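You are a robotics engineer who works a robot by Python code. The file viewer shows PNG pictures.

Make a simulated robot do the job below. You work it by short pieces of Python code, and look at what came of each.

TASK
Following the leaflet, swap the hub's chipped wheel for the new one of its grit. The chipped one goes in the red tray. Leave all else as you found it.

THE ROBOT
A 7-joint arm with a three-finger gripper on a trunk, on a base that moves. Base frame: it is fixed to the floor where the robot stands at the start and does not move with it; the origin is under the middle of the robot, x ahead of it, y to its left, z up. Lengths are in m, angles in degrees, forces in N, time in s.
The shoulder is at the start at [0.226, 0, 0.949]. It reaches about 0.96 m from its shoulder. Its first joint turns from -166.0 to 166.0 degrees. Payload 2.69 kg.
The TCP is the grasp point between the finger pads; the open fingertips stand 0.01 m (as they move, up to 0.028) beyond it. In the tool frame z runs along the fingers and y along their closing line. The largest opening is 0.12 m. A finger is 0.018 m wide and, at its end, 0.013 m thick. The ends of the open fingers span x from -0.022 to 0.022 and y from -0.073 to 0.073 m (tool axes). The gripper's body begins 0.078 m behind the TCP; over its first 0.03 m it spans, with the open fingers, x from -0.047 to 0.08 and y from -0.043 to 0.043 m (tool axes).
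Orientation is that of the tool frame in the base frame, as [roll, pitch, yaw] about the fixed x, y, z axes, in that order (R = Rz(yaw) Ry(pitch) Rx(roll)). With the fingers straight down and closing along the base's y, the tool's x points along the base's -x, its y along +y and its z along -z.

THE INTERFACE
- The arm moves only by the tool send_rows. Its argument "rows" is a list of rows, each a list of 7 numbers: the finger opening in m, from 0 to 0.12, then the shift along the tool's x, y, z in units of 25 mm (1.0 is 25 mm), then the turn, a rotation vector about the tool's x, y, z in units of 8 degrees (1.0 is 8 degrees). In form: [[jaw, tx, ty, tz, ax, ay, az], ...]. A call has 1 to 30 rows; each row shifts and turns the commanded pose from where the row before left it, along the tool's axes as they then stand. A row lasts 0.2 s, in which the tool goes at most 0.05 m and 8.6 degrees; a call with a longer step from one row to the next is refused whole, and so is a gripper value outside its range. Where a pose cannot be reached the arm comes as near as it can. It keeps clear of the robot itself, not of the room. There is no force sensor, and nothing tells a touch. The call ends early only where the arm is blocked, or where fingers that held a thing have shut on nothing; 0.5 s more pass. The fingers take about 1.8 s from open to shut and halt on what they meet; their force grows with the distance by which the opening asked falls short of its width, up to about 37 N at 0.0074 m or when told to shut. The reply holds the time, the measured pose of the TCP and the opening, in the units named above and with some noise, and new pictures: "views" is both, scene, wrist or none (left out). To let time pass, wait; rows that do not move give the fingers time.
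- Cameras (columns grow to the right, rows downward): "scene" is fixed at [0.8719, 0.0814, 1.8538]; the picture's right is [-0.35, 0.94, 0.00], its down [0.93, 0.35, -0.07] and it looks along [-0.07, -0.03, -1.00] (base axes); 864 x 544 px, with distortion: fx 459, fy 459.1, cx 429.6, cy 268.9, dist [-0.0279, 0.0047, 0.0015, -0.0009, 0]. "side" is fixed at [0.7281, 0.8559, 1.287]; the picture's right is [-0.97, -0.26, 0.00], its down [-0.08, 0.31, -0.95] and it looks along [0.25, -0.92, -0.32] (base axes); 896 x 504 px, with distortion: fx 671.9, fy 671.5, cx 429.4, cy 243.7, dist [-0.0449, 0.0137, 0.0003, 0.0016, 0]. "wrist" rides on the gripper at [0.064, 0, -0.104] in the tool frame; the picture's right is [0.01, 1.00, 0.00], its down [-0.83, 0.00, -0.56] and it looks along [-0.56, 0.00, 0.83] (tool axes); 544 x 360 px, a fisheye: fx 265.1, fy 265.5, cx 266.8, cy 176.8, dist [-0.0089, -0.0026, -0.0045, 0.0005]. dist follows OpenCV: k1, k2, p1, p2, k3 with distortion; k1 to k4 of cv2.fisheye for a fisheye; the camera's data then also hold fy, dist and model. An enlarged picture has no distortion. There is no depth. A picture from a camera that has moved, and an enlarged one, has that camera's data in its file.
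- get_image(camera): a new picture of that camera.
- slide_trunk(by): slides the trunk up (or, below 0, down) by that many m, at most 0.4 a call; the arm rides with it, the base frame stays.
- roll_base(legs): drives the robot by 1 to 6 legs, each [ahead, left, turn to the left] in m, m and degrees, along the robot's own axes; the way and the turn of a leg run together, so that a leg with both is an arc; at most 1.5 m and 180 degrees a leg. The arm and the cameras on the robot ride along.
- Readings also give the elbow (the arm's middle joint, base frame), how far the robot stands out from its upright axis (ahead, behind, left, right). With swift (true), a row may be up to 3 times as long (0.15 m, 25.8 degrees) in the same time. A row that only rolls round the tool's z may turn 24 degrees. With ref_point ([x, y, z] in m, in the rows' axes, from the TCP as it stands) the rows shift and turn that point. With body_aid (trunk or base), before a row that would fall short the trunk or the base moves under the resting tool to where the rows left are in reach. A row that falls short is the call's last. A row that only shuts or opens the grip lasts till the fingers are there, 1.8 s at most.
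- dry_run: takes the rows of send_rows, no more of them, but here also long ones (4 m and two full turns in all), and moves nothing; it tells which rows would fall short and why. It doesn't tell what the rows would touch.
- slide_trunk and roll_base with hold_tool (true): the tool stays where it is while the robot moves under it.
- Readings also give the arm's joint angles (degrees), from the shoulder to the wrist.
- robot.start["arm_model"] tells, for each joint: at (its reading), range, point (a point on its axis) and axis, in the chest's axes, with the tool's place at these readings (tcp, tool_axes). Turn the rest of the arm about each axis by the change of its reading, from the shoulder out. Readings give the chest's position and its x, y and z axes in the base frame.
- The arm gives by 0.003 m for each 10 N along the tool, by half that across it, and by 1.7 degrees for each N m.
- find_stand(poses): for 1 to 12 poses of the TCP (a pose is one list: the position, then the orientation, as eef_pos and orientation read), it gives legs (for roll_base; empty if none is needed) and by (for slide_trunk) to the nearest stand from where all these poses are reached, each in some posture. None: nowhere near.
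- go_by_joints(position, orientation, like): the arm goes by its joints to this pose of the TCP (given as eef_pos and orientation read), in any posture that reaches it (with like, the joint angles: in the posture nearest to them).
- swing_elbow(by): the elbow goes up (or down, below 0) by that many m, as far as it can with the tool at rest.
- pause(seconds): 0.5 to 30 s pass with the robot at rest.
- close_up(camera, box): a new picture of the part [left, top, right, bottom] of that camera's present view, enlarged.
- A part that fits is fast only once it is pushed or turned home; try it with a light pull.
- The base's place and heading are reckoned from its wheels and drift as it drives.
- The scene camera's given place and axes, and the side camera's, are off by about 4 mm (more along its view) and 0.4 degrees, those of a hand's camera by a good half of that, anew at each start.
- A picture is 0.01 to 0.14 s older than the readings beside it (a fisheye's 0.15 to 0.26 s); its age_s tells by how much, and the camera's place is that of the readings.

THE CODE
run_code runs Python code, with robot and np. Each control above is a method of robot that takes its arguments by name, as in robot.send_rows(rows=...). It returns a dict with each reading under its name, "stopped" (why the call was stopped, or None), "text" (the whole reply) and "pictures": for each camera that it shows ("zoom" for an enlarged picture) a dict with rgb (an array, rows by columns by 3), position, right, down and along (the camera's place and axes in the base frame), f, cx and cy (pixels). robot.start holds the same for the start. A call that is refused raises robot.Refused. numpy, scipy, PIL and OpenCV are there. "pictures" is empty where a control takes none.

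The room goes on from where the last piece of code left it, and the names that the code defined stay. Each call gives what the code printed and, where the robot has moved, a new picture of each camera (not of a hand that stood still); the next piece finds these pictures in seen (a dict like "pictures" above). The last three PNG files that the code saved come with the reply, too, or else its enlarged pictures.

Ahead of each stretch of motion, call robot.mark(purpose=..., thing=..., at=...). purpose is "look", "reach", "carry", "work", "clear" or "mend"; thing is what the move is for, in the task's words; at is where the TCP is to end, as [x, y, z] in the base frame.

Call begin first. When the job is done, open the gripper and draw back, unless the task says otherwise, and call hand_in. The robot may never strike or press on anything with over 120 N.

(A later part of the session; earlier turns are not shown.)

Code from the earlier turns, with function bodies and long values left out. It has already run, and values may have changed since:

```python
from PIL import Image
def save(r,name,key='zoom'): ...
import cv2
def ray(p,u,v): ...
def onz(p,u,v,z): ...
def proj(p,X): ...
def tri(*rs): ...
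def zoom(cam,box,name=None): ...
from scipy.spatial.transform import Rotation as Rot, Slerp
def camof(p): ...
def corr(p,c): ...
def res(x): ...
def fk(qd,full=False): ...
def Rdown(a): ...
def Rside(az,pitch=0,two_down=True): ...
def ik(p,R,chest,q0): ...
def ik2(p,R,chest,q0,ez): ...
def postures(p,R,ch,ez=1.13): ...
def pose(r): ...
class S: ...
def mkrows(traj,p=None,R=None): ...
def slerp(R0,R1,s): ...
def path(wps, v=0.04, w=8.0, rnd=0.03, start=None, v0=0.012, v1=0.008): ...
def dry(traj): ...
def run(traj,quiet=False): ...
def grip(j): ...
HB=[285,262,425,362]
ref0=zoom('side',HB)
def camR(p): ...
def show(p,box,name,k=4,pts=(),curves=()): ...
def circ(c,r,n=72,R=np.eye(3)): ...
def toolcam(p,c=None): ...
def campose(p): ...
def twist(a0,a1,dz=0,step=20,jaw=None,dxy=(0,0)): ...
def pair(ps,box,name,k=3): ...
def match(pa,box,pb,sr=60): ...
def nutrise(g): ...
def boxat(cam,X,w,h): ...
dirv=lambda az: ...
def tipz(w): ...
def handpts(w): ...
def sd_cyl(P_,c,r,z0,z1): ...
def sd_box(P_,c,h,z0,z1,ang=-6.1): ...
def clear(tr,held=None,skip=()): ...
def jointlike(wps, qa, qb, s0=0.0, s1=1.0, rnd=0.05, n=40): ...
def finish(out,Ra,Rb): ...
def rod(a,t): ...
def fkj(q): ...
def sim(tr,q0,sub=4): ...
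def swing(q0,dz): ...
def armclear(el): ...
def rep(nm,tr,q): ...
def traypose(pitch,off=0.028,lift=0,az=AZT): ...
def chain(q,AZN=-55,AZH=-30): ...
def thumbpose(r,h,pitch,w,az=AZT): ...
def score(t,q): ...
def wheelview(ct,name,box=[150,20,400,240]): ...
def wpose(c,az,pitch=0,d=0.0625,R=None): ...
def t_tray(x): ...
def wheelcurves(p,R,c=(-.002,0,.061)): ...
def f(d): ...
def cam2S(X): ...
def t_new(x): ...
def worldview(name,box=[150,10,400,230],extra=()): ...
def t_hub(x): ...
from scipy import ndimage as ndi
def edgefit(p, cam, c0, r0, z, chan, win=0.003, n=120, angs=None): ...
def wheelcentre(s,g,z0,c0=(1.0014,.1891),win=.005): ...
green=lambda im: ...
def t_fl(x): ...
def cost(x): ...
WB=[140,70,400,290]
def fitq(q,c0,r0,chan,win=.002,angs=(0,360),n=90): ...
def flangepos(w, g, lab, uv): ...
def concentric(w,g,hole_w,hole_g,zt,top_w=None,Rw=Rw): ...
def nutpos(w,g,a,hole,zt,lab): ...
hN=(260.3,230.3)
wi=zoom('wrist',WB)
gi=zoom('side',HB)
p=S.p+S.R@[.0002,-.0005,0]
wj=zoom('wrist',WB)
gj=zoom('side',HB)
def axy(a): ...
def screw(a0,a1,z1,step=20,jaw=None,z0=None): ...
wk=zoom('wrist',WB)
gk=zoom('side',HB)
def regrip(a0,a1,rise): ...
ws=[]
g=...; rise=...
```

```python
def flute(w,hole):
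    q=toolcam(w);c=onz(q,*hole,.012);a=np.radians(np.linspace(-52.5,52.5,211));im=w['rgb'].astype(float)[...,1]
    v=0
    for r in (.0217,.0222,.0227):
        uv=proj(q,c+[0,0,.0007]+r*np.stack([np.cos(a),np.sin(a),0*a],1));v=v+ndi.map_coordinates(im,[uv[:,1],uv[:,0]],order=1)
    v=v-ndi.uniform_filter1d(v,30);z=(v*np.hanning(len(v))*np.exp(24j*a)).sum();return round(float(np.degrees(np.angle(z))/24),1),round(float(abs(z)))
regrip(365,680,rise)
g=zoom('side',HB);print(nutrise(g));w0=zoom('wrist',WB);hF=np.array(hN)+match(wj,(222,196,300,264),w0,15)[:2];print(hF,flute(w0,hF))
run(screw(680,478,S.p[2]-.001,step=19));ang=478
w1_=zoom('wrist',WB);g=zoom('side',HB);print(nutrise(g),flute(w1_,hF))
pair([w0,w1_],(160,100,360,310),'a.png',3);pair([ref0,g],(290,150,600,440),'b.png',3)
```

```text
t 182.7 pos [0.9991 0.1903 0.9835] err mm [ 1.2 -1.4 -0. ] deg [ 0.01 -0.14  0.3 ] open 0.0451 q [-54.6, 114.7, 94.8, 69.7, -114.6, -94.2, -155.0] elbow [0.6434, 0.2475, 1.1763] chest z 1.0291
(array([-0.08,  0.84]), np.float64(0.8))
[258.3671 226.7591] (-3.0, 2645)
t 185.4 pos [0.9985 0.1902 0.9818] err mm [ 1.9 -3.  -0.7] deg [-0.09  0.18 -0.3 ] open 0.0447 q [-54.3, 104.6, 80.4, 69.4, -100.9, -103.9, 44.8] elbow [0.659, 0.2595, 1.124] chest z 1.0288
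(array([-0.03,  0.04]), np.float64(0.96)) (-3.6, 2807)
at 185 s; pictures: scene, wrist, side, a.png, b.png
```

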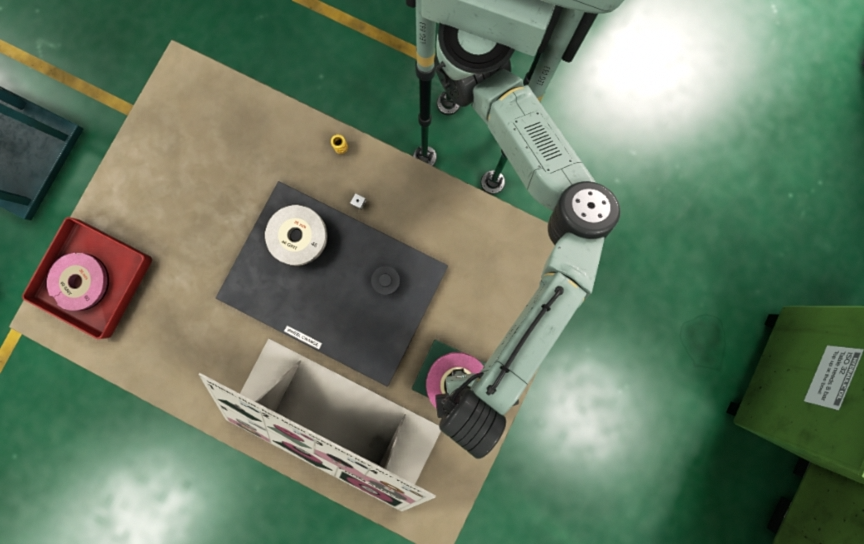

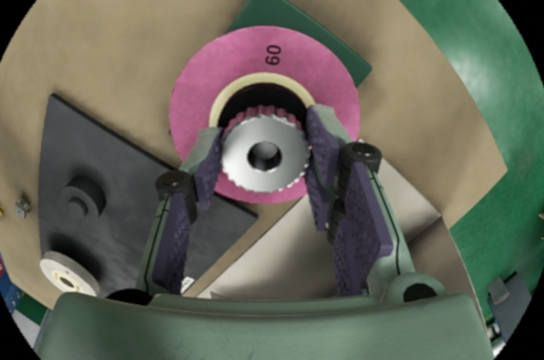

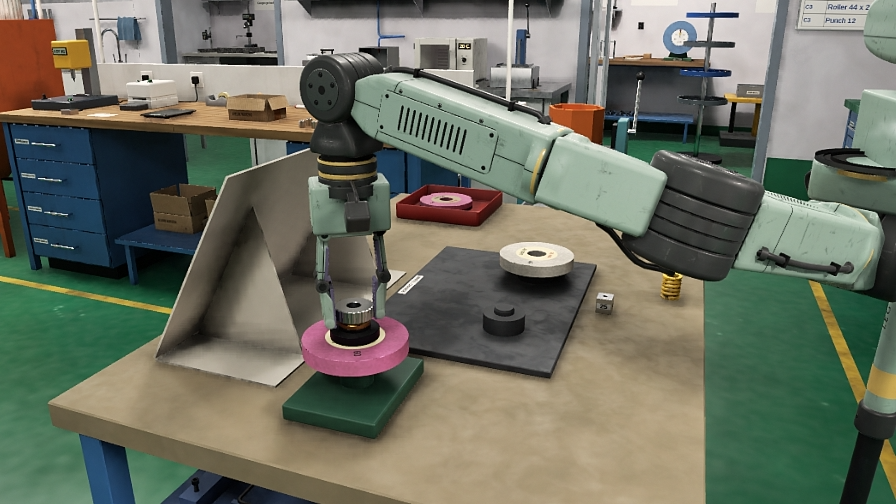

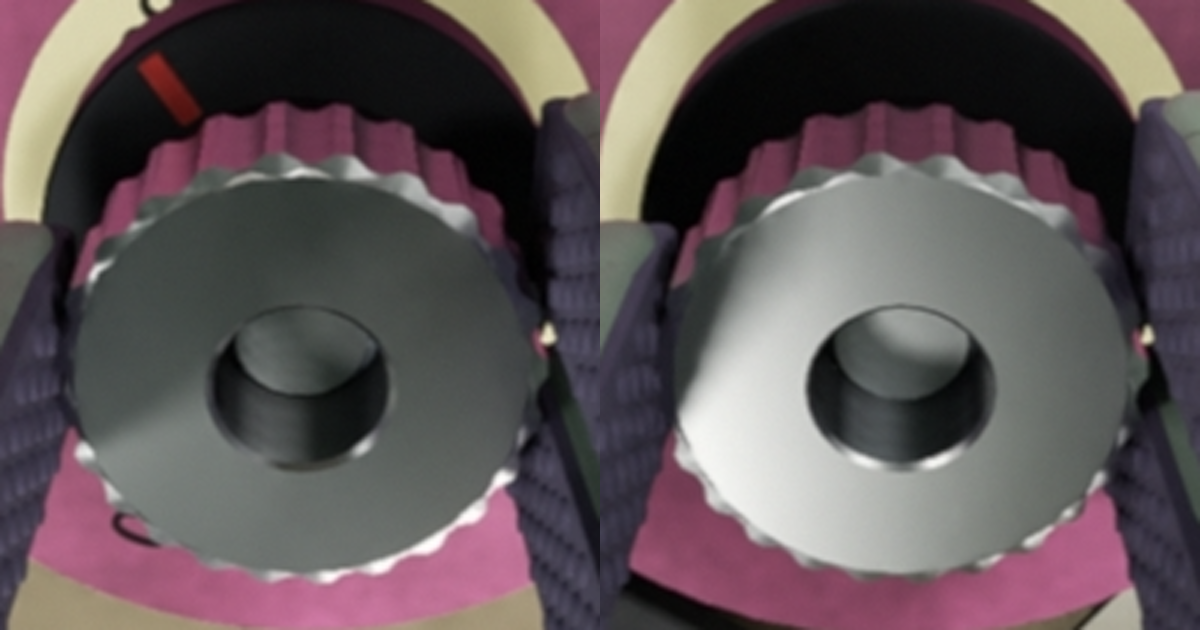

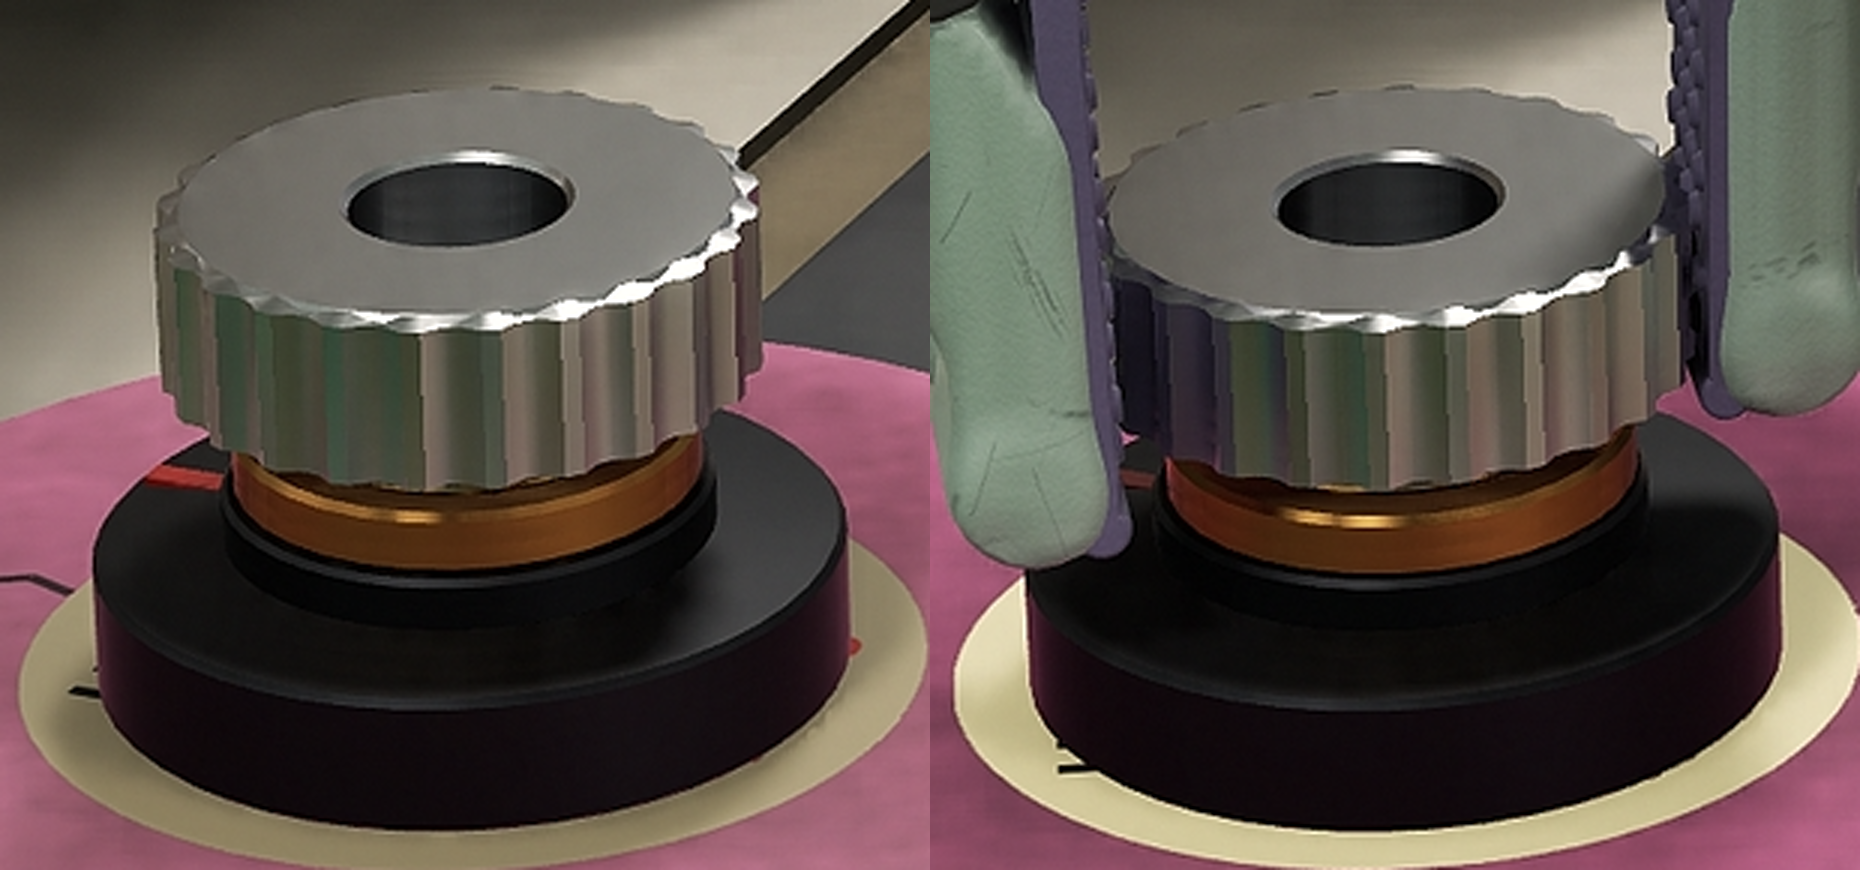

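```python
run(screw(478,458,S.p[2]-.0001,step=5,jaw=0.034));ang=458
w2_=zoom('wrist',WB);g2_=zoom('side',HB);print(nutrise(g2_),flute(w2_,hF),Rot.from_matrix(campose(w2_)[1]@S.R.T).as_rotvec(degrees=True))
pair([w1_,w2_],(160,100,360,310),'a.png',3);pair([g,g2_],(290,150,600,440),'b.png',3)
```

```text
t 186.7 pos [0.9987 0.1902 0.9817] err mm [ 1.7 -3.1 -0.7] deg [-0.01  0.1   0.3 ] open 0.0447 q [-54.1, 103.7, 79.3, 69.6, -99.5, -104.7, 64.0] elbow [0.6601, 0.2629, 1.1214] chest z 1.0295
(array([-0.02, -0.01]), np.float64(0.98)) (-4.2, 3451) [ 0.0002 -0.0696  0.3944]
at 187 s; pictures: scene, wrist, side, a.png, b.png
```

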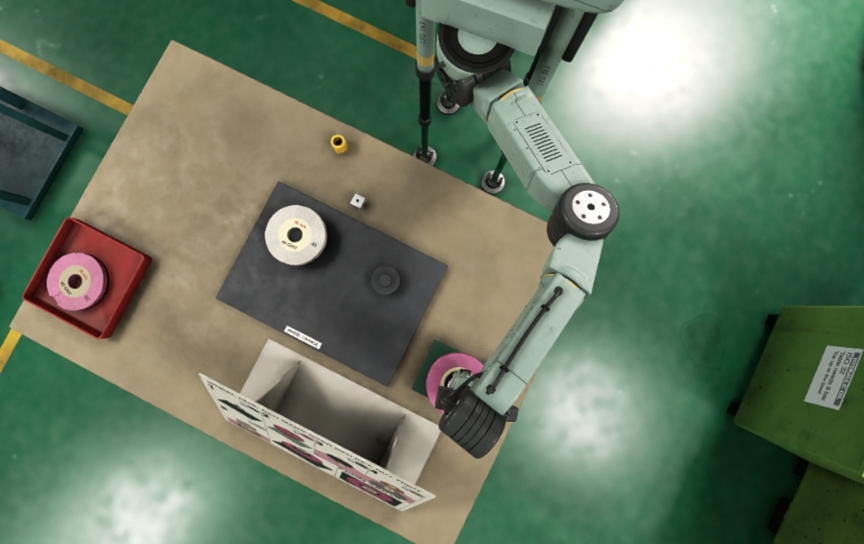

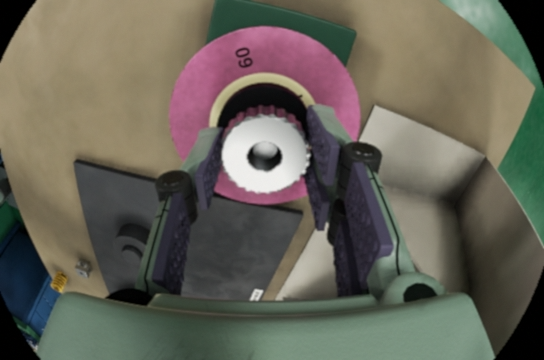

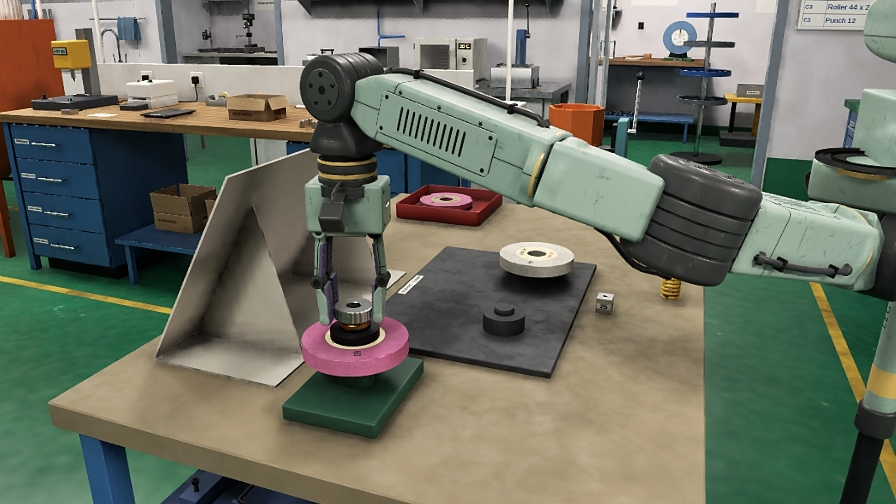

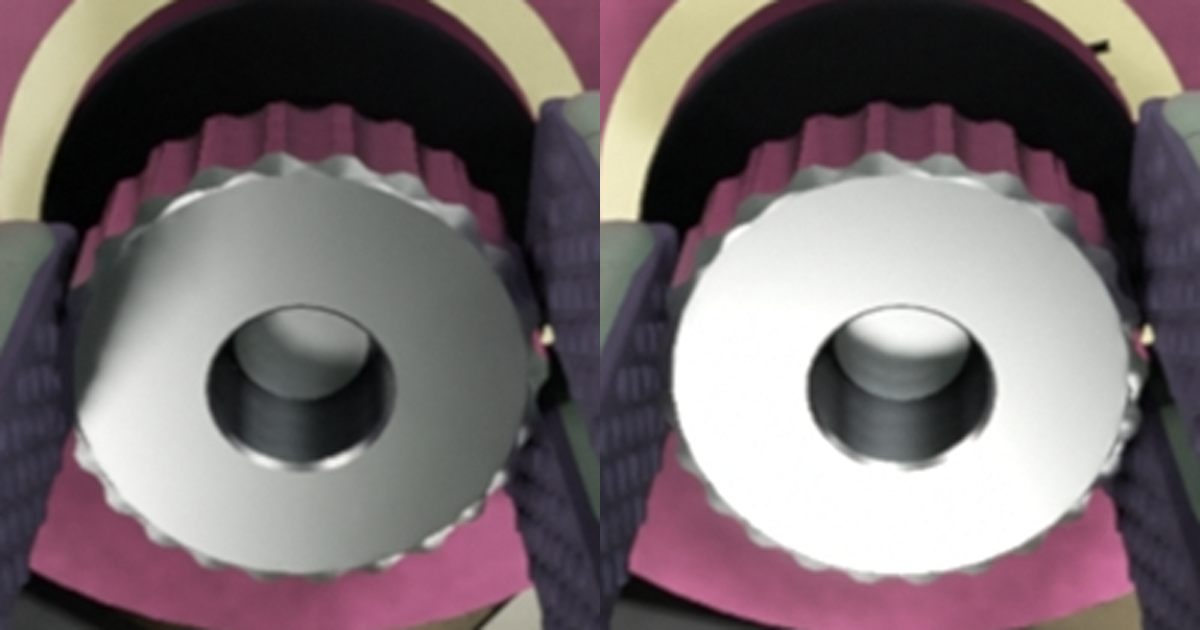

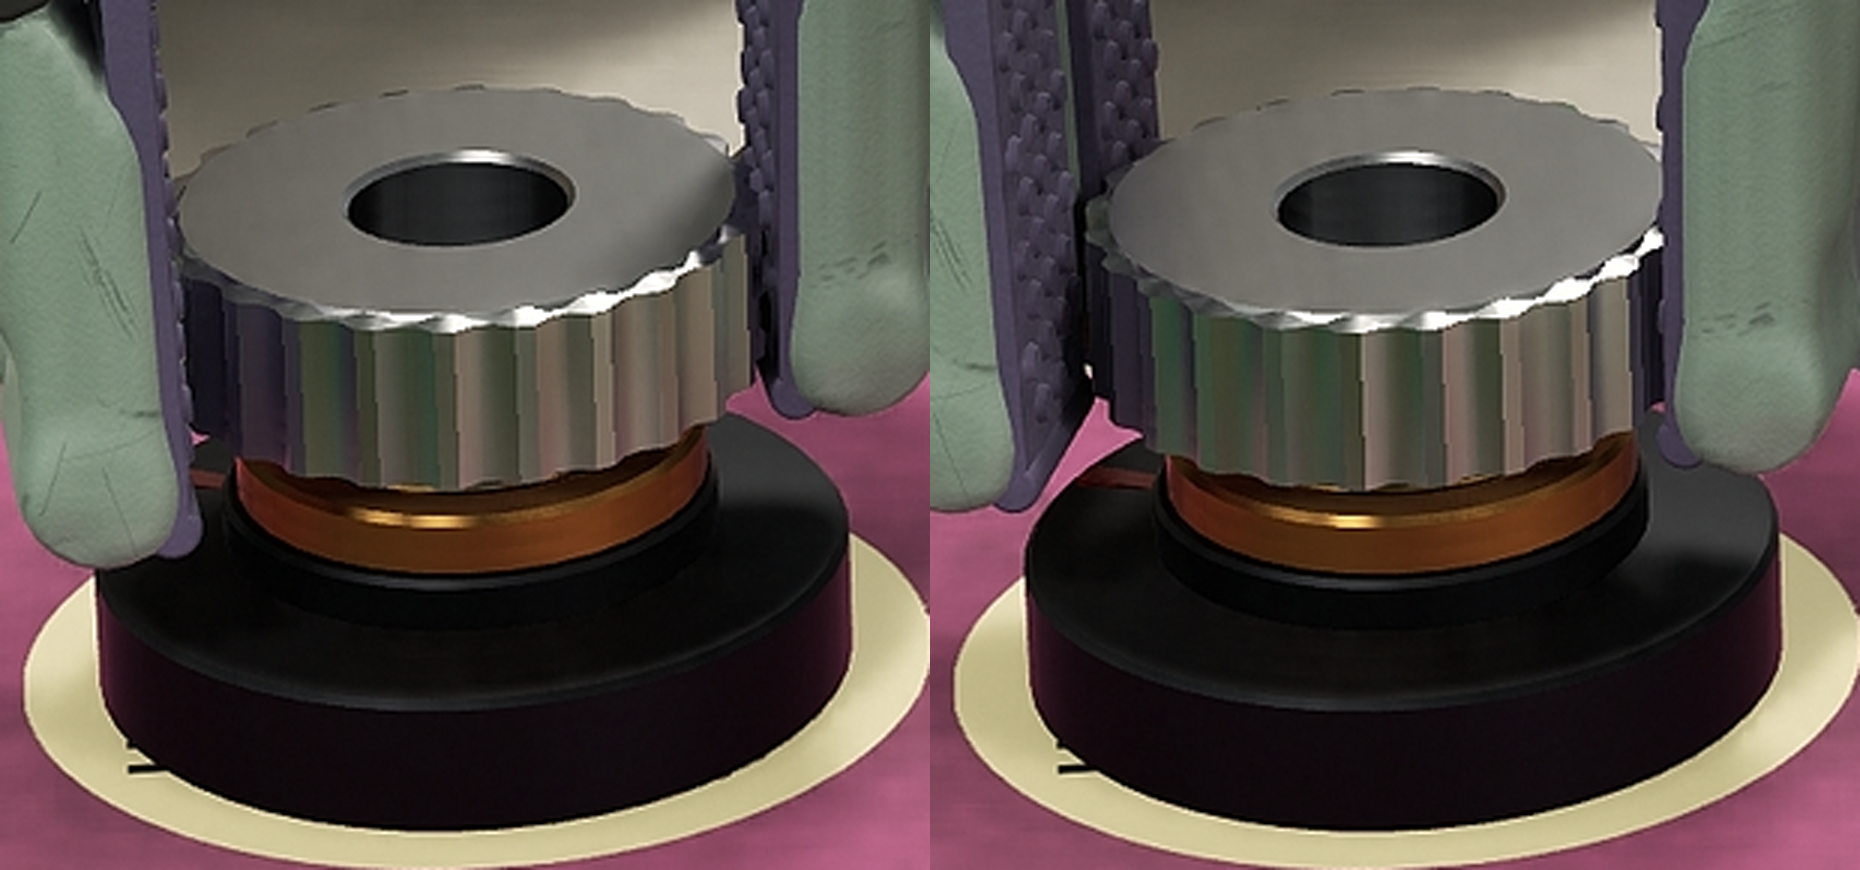

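```python
run(screw(458,450,S.p[2],step=3));ang=450
w3_=zoom('wrist',WB);g3_=zoom('side',HB);print(nutrise(g3_),flute(w3_,hF),Rot.from_matrix(campose(w3_)[1]@S.R.T).as_rotvec(degrees=True))
pair([w2_,w3_],(160,100,360,310),'a.png',3);pair([g2_,g3_],(290,150,600,440),'b.png',3)
```

```text
t 187.8 pos [0.9988 0.1904 0.9816] err mm [ 1.7 -2.9 -0.8] deg [-0.2 -0.   0.9] open 0.0451 q [-54.2, 103.1, 78.5, 69.7, -98.8, -105.1, 71.4] elbow [0.6559, 0.2627, 1.1186] chest z 1.0295
(array([-0.04, -0.02]), np.float64(0.95)) (-4.5, 2415) [-0.1255 -0.0423  0.8617]
at 188 s; pictures: scene, wrist, side, a.png, b.png
```

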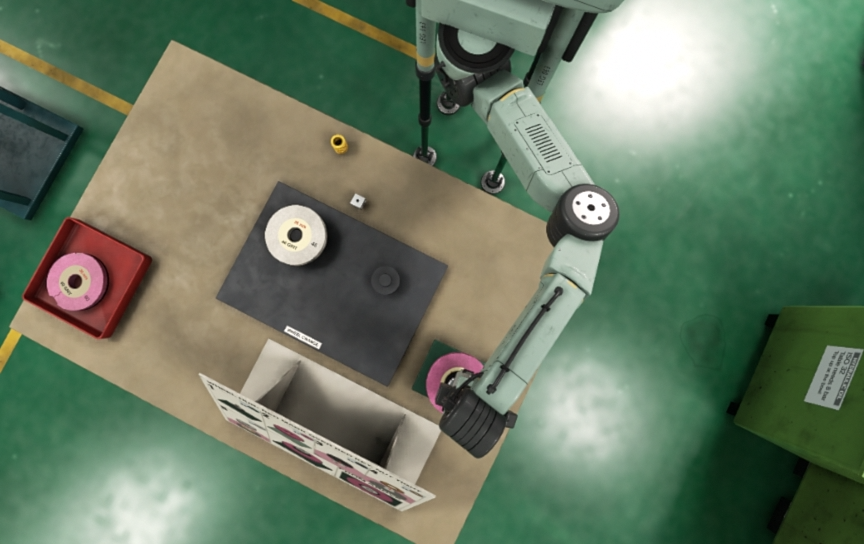

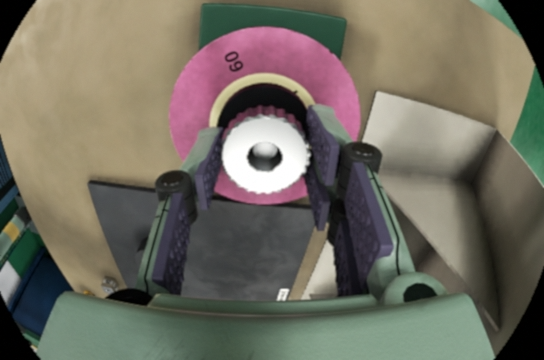

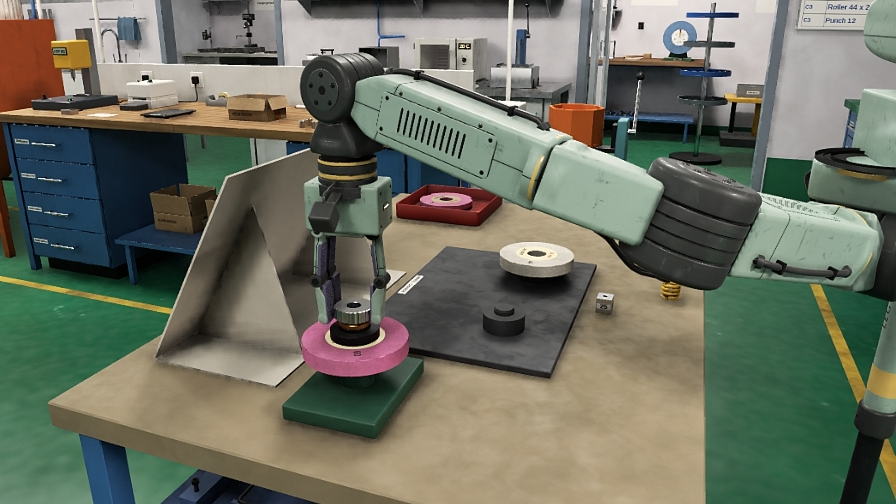

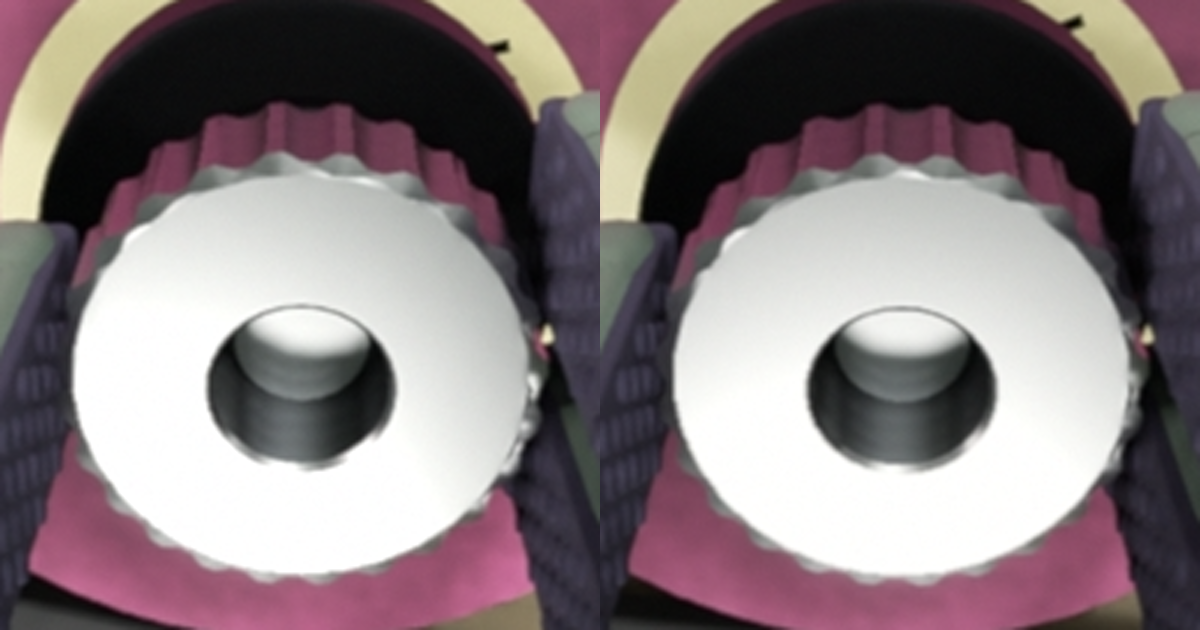

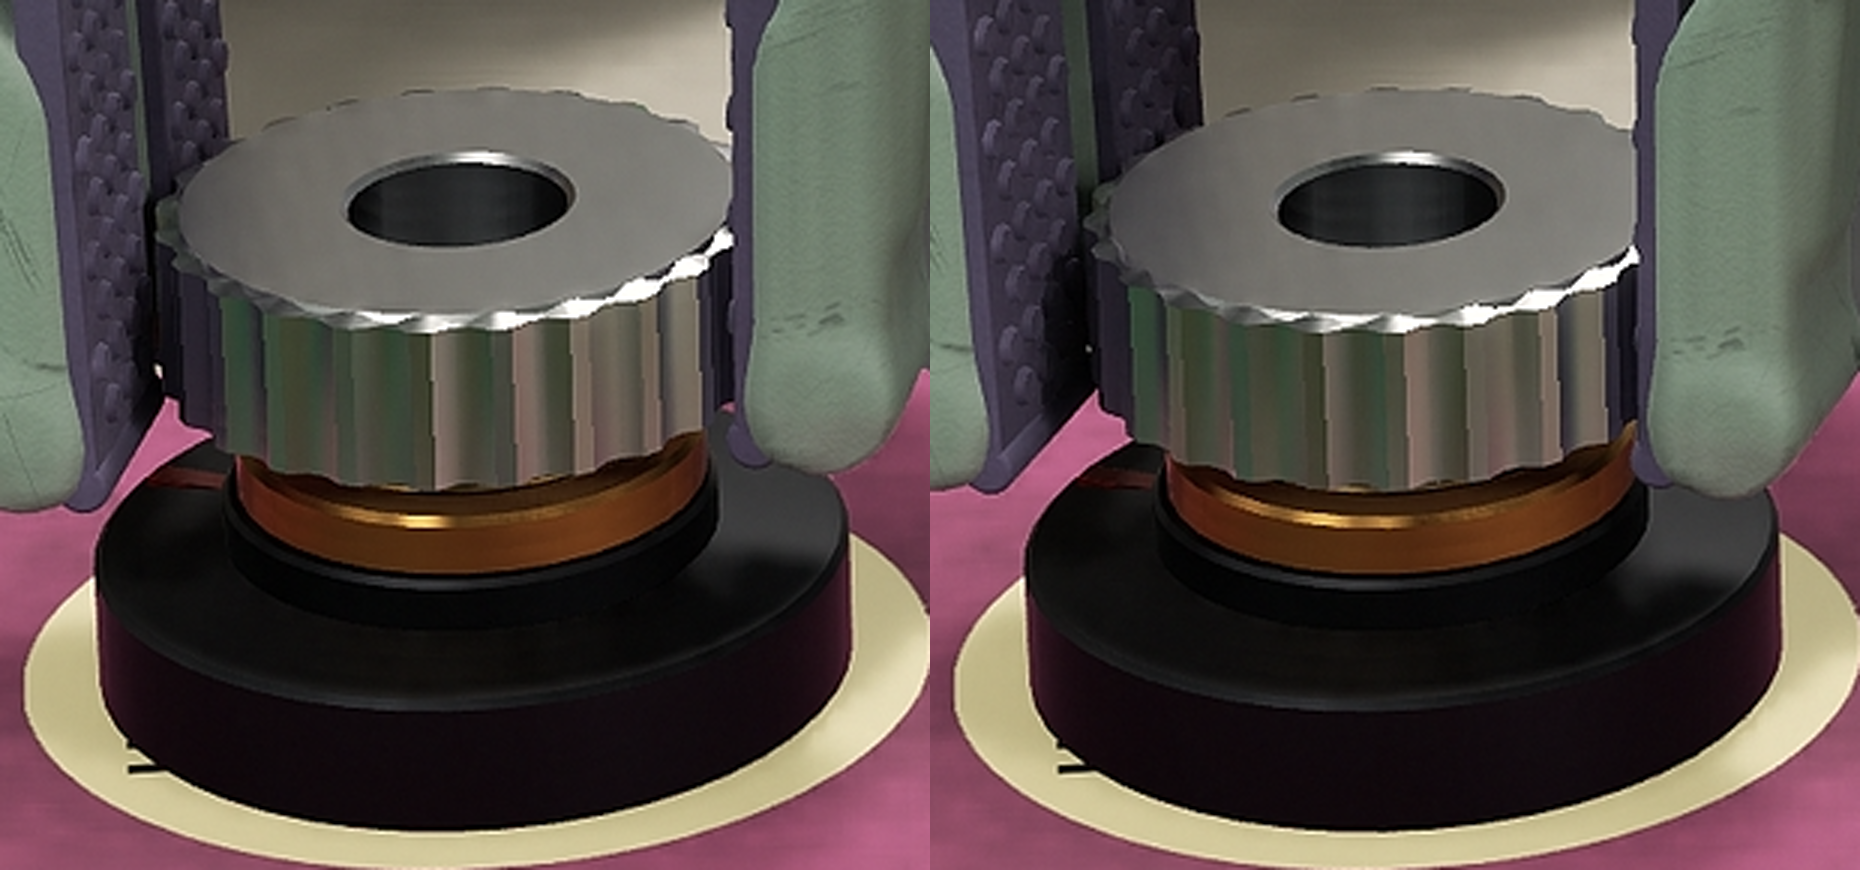

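```python
import inspect
robot.mark(purpose='work',thing="the hub's nut",at=[float(x) for x in S.p])
run(screw(450,442,S.p[2],step=3)); ang=442
w=zoom('wrist',WB); print('flute',flute(w,hF))
g=zoom('side',HB); print('rise',nutrise(g))
print(S.last['orientation'])
```

```text
t 188.6 pos [0.9997 0.1937 0.9827] err mm [2.5 0.4 0.3] deg [-0.22 -0.17  1.1 ] open 0.0458 q [-54.3, 103.5, 78.9, 69.5, -99.2, -104.8, 79.5] elbow [0.6583, 0.2651, 1.1212] chest z 1.0293
flute (-5.1, 513)
rise (array([-0.03, -0.03]), np.float64(0.94))
[179.8, 0.2, 83.1]
at 189 s; pictures: scene, wrist, side, 348_zoom.png, 349_zoom.png
```

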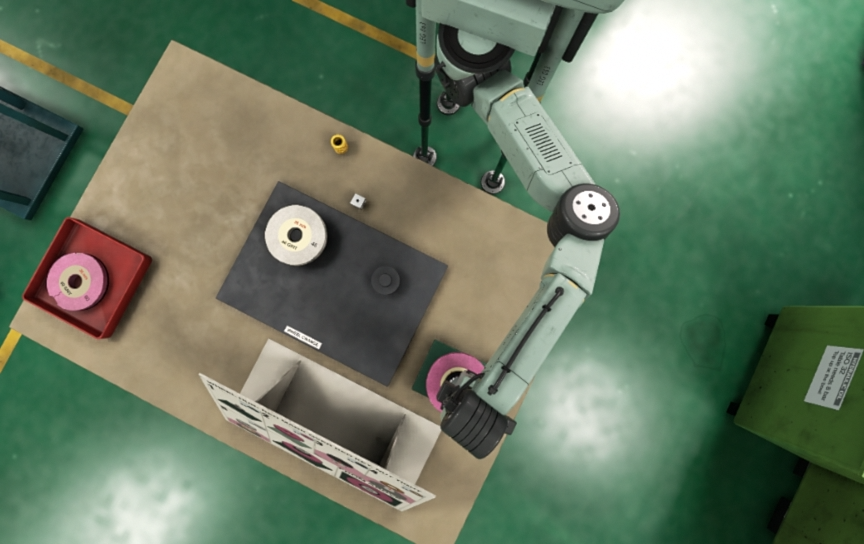

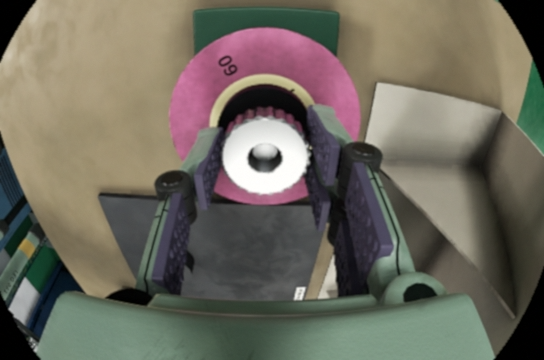

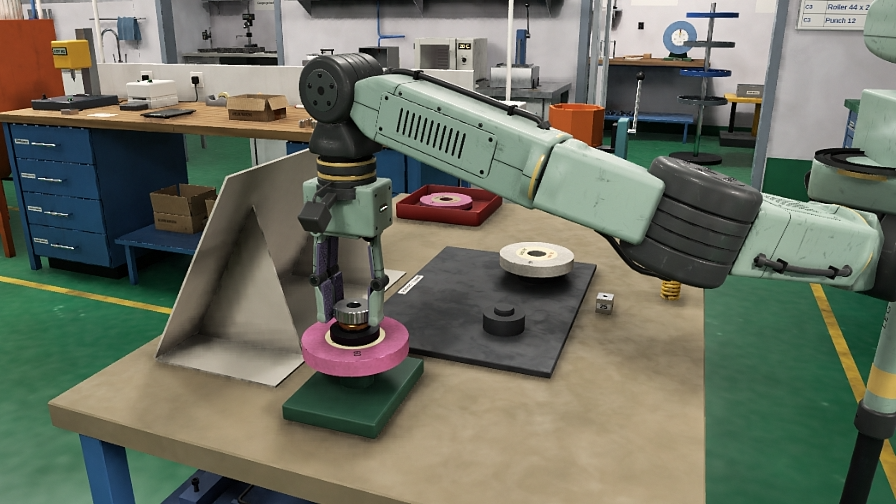

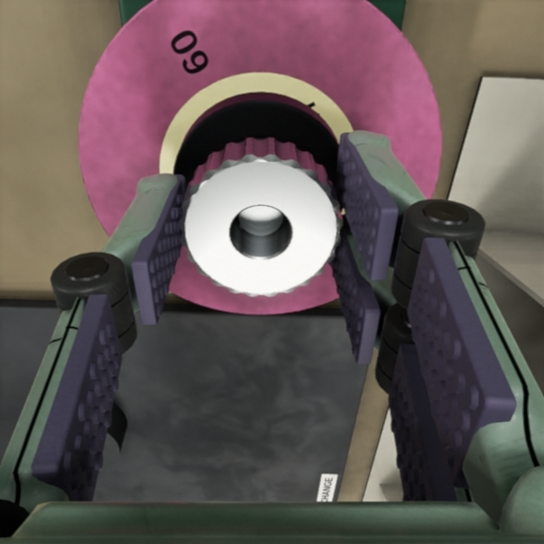

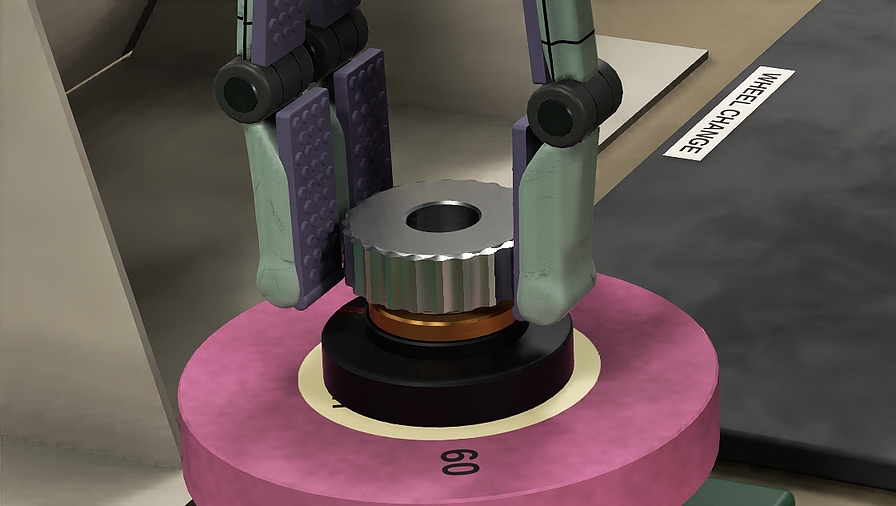

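```python
import glob,os
print(os.getcwd()); print(sorted(glob.glob('*.png'),key=os.path.getmtime)[-15:])
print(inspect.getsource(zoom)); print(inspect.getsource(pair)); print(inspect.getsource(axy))
print(hF)
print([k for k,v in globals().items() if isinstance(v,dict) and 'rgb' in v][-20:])
for p,R,r in S.log[-8:]:
    pm,Rm=pose(r); print(r['time_s'],p.round(4),((pm-p)*1000).round(1),np.degrees(Rot.from_matrix(Rm@R.T).as_rotvec()).round(2),r['opening'],r['orientation'])
```

```text
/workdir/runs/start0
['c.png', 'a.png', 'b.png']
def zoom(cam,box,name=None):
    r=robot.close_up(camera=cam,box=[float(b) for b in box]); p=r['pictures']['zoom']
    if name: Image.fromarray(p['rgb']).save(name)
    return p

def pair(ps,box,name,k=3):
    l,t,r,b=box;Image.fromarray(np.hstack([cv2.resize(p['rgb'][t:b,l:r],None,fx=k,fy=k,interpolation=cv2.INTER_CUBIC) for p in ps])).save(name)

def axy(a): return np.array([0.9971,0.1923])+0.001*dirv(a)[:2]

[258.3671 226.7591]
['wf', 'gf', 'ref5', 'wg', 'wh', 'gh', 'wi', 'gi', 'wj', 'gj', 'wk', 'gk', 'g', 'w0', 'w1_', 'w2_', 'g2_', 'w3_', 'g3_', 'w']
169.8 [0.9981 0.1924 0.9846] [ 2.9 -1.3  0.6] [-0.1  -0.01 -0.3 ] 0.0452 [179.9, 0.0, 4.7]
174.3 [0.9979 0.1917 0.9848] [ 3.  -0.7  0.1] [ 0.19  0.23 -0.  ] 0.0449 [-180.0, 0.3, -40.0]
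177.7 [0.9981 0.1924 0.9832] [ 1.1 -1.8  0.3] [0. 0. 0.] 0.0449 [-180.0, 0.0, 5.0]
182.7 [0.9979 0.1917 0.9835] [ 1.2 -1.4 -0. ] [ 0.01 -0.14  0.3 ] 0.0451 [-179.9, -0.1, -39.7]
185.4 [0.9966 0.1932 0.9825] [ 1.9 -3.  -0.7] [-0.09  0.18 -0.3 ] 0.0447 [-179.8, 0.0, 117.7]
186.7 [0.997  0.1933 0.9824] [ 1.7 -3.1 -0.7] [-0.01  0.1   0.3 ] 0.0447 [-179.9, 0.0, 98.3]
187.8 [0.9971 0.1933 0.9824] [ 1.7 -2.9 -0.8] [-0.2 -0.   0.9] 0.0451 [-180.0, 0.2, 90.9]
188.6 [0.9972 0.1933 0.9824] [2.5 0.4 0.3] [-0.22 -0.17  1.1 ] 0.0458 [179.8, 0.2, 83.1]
at 189 s; pictures: none, as the robot has not moved
```

```python
Image.fromarray(np.vstack([cv2.resize(p['rgb'][170:350,290:590],None,fx=3,fy=2,interpolation=cv2.INTER_CUBIC) for p in (g2_,g3_,g)])).save('a.png')
pair([w2_,w3_,w],(130,100,410,380),'b.png',2)
```

```text
at 189 s; pictures: a.png, b.png
```

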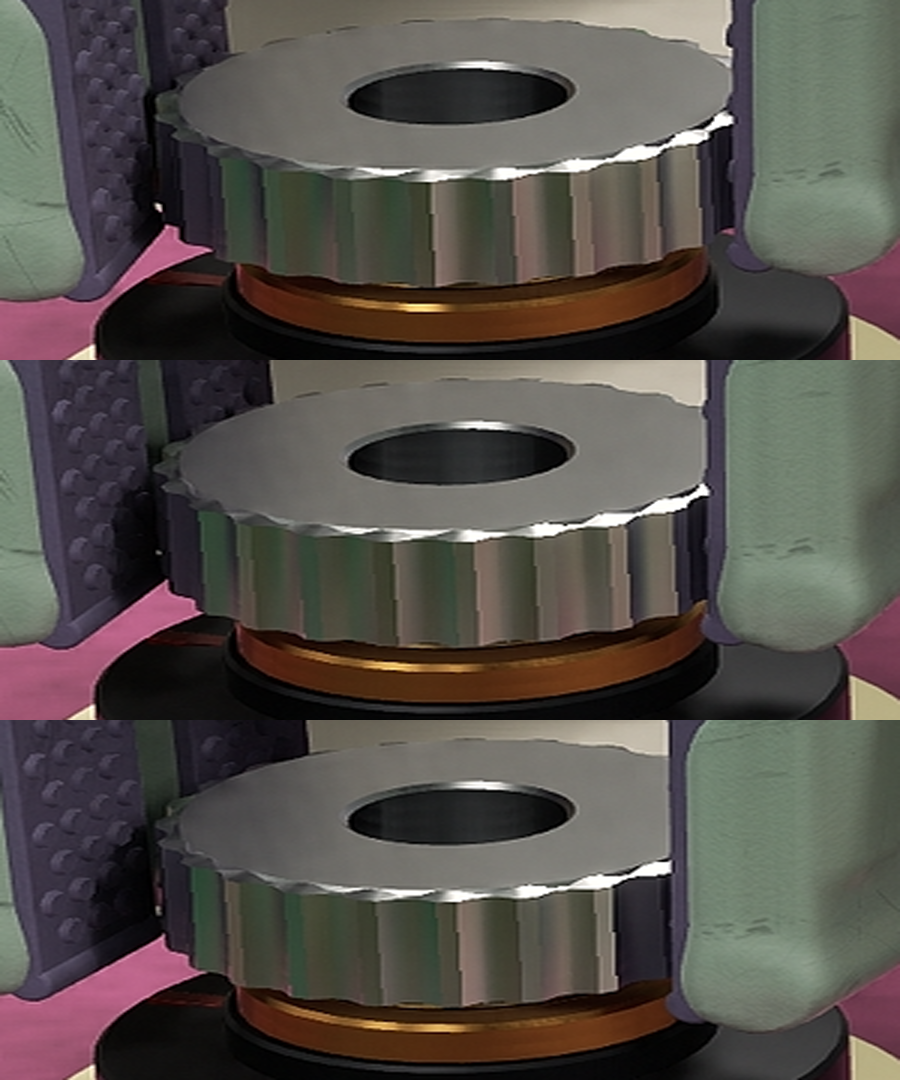

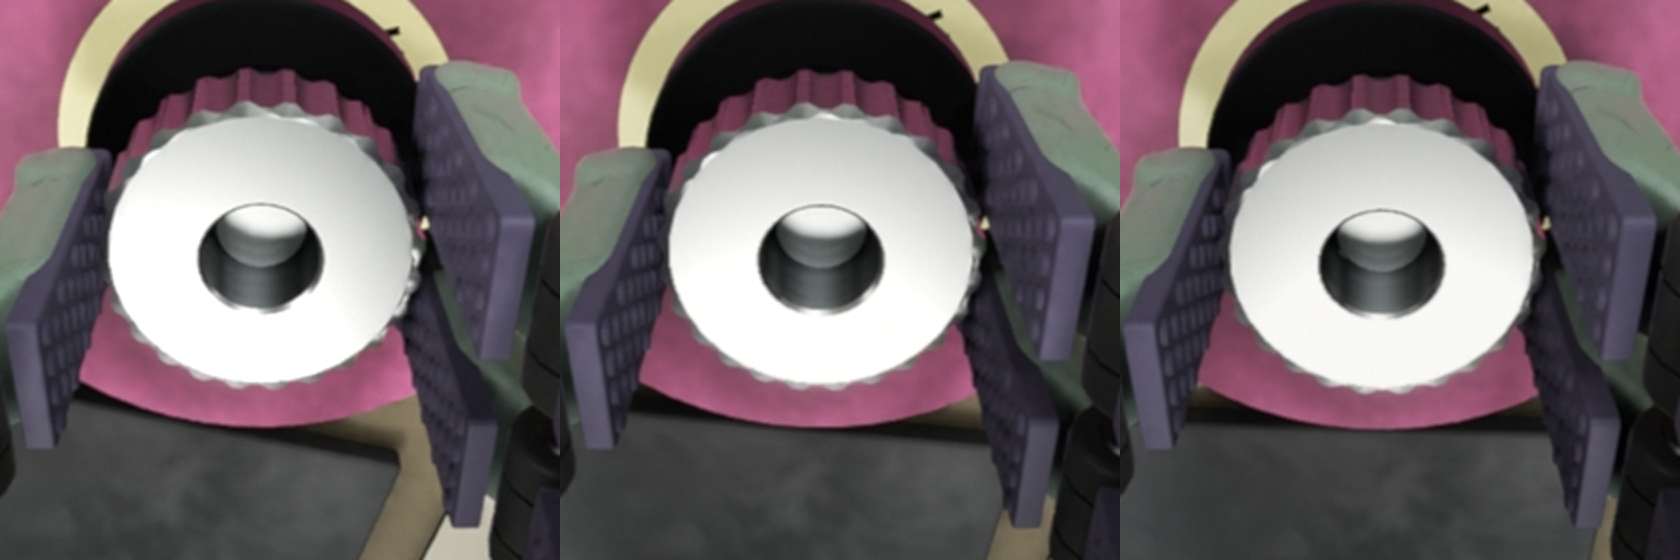

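```python
w4_,g4_=w,g
run(screw(442,432,S.p[2],step=3)); ang=432
w5_=zoom('wrist',WB); print('flute',flute(w5_,hF))
g5_=zoom('side',HB); print('rise',nutrise(g5_))
Image.fromarray(np.vstack([cv2.resize(p['rgb'][170:350,290:590],None,fx=3,fy=2,interpolation=cv2.INTER_CUBIC) for p in (g4_,g5_,ref0)])).save('a.png')
pair([w3_,w4_,w5_],(130,100,410,380),'b.png',2)
```

```text
t 189.7 pos [0.999  0.1924 0.9814] err mm [ 1.6 -0.9 -1. ] deg [ 0.03 -0.22  0.6 ] open 0.0449 q [-54.3, 102.8, 78.0, 69.9, -98.3, -105.2, 89.6] elbow [0.6589, 0.2679, 1.1161] chest z 1.0293
flute (-2.6, 1830)
rise (array([-0.03, -0.03]), np.float64(0.93))
at 190 s; pictures: scene, wrist, side, a.png, b.png
```

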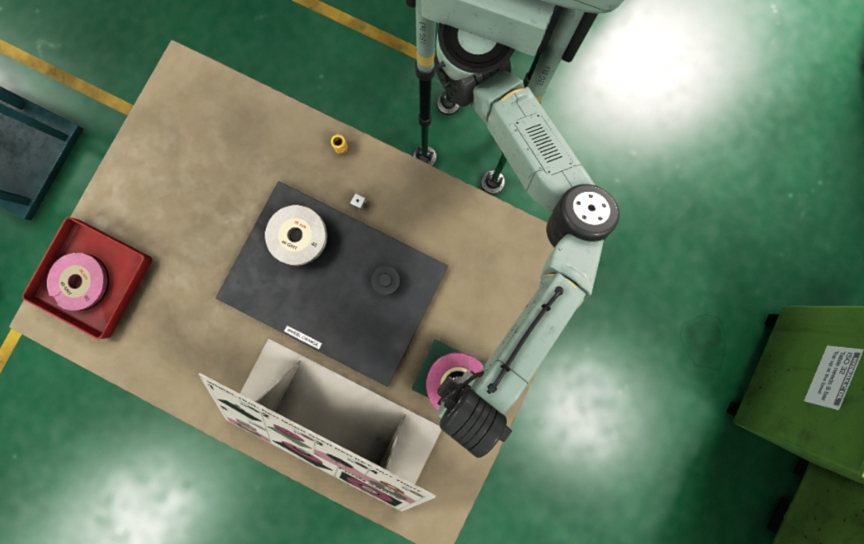

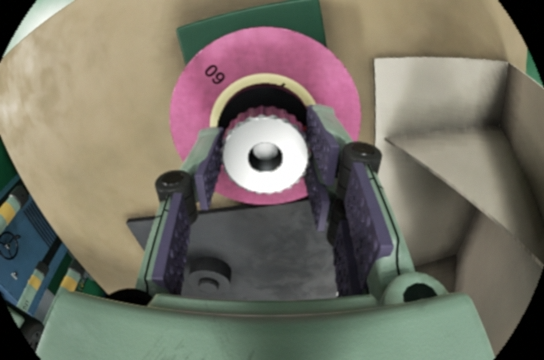

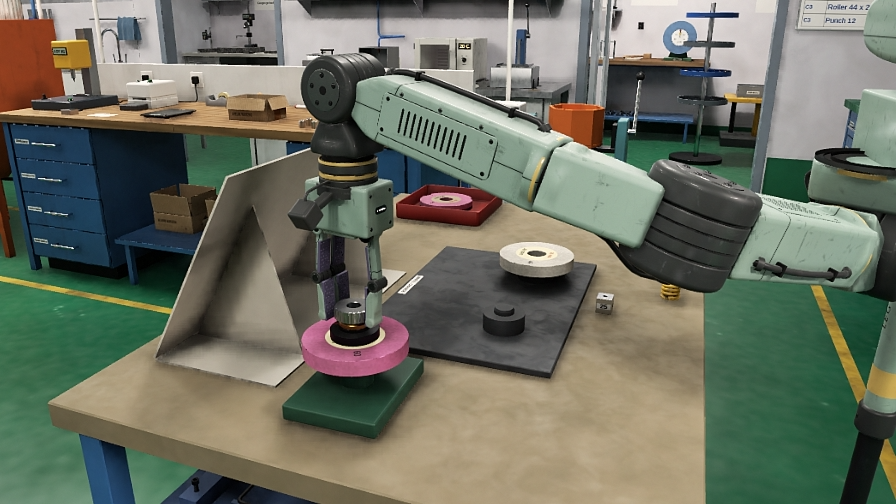

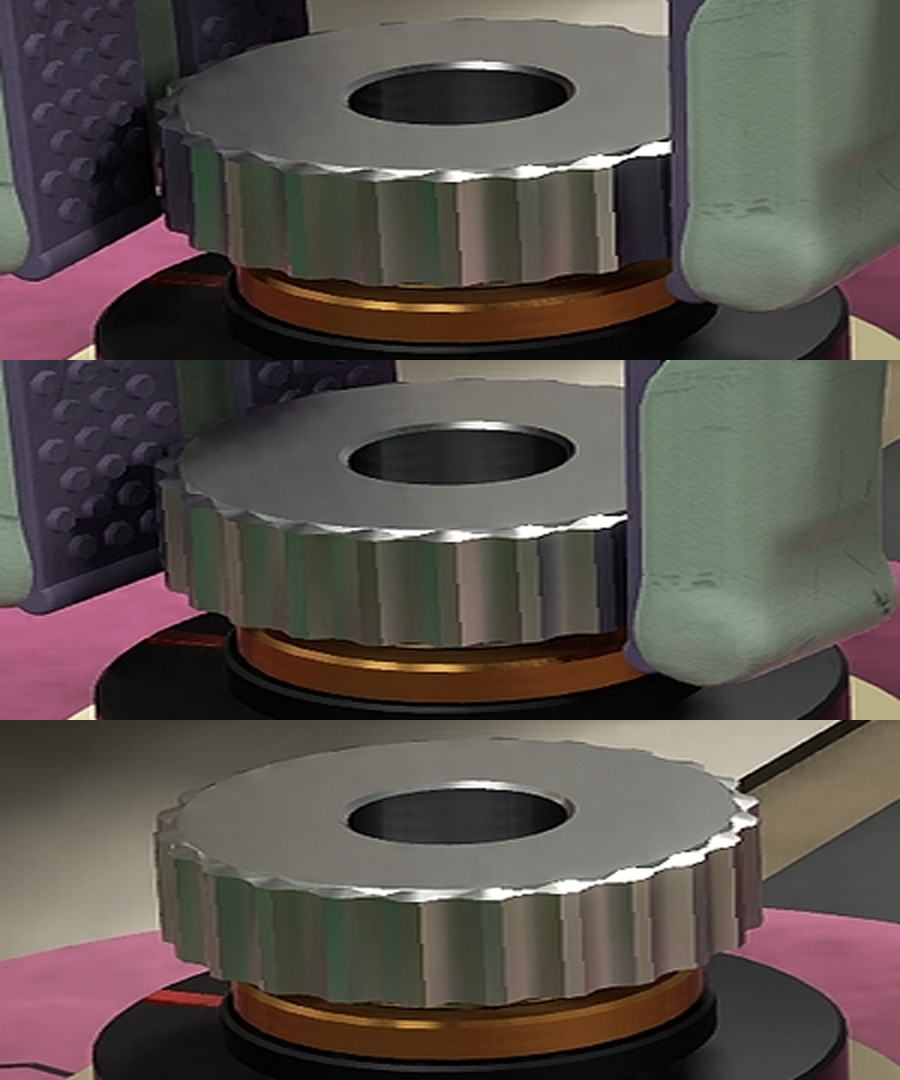

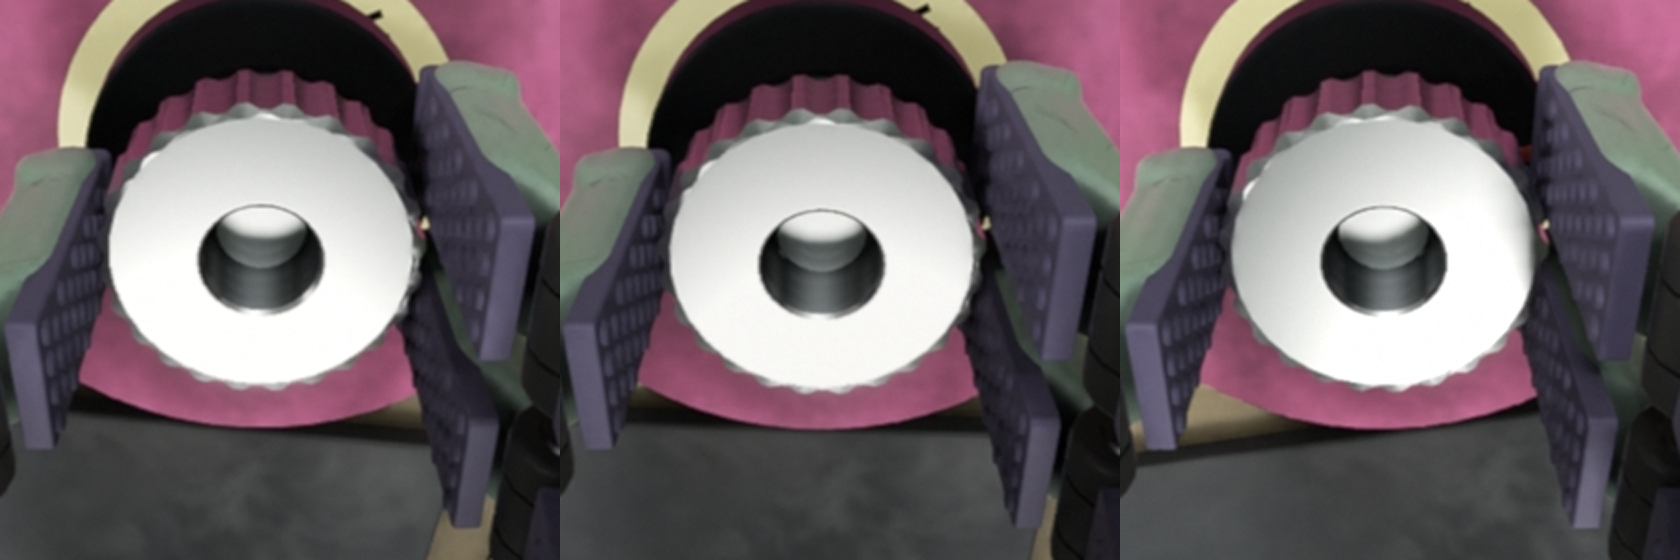

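```python
pp=S.p+[0,0,0.003]
robot.mark(purpose='work',thing="the hub's nut (light pull)",at=[float(x) for x in pp])
run([(pp,S.R,S.jaw)])
g6_=zoom('side',HB); print('rise',nutrise(g6_))
tr=path([(S.p+[0,0,0.06],None,0.07),([0.88,0.15,1.07],None,0.07)],start=(S.p,S.R,0.07))
print(len(tr)); rep('back',tr,S.last['joint angles']); print(dry(tr))
```

```text
t 190.2 pos [0.999  0.1924 0.9814] err mm [ 1.6 -0.9 -4. ] deg [-0.06 -0.19  0.5 ] open 0.0449 q [-54.3, 102.8, 77.9, 70.0, -98.3, -105.3, 89.7] elbow [0.6589, 0.2679, 1.1161] chest z 1.0292
rise (array([-0.03, -0.03]), np.float64(0.93))
8
   back 8 [ -68.  109.   66.   92. -111. -112.   75.] elbow [0.59 0.3  1.16] arm axis clear (0.159, 'leaflet', 0) limit 3.0 6 maxstep 9.0 min|j6| 107.0
every row is in reach
at 190 s; pictures: scene, wrist, side, 356_zoom.png
```

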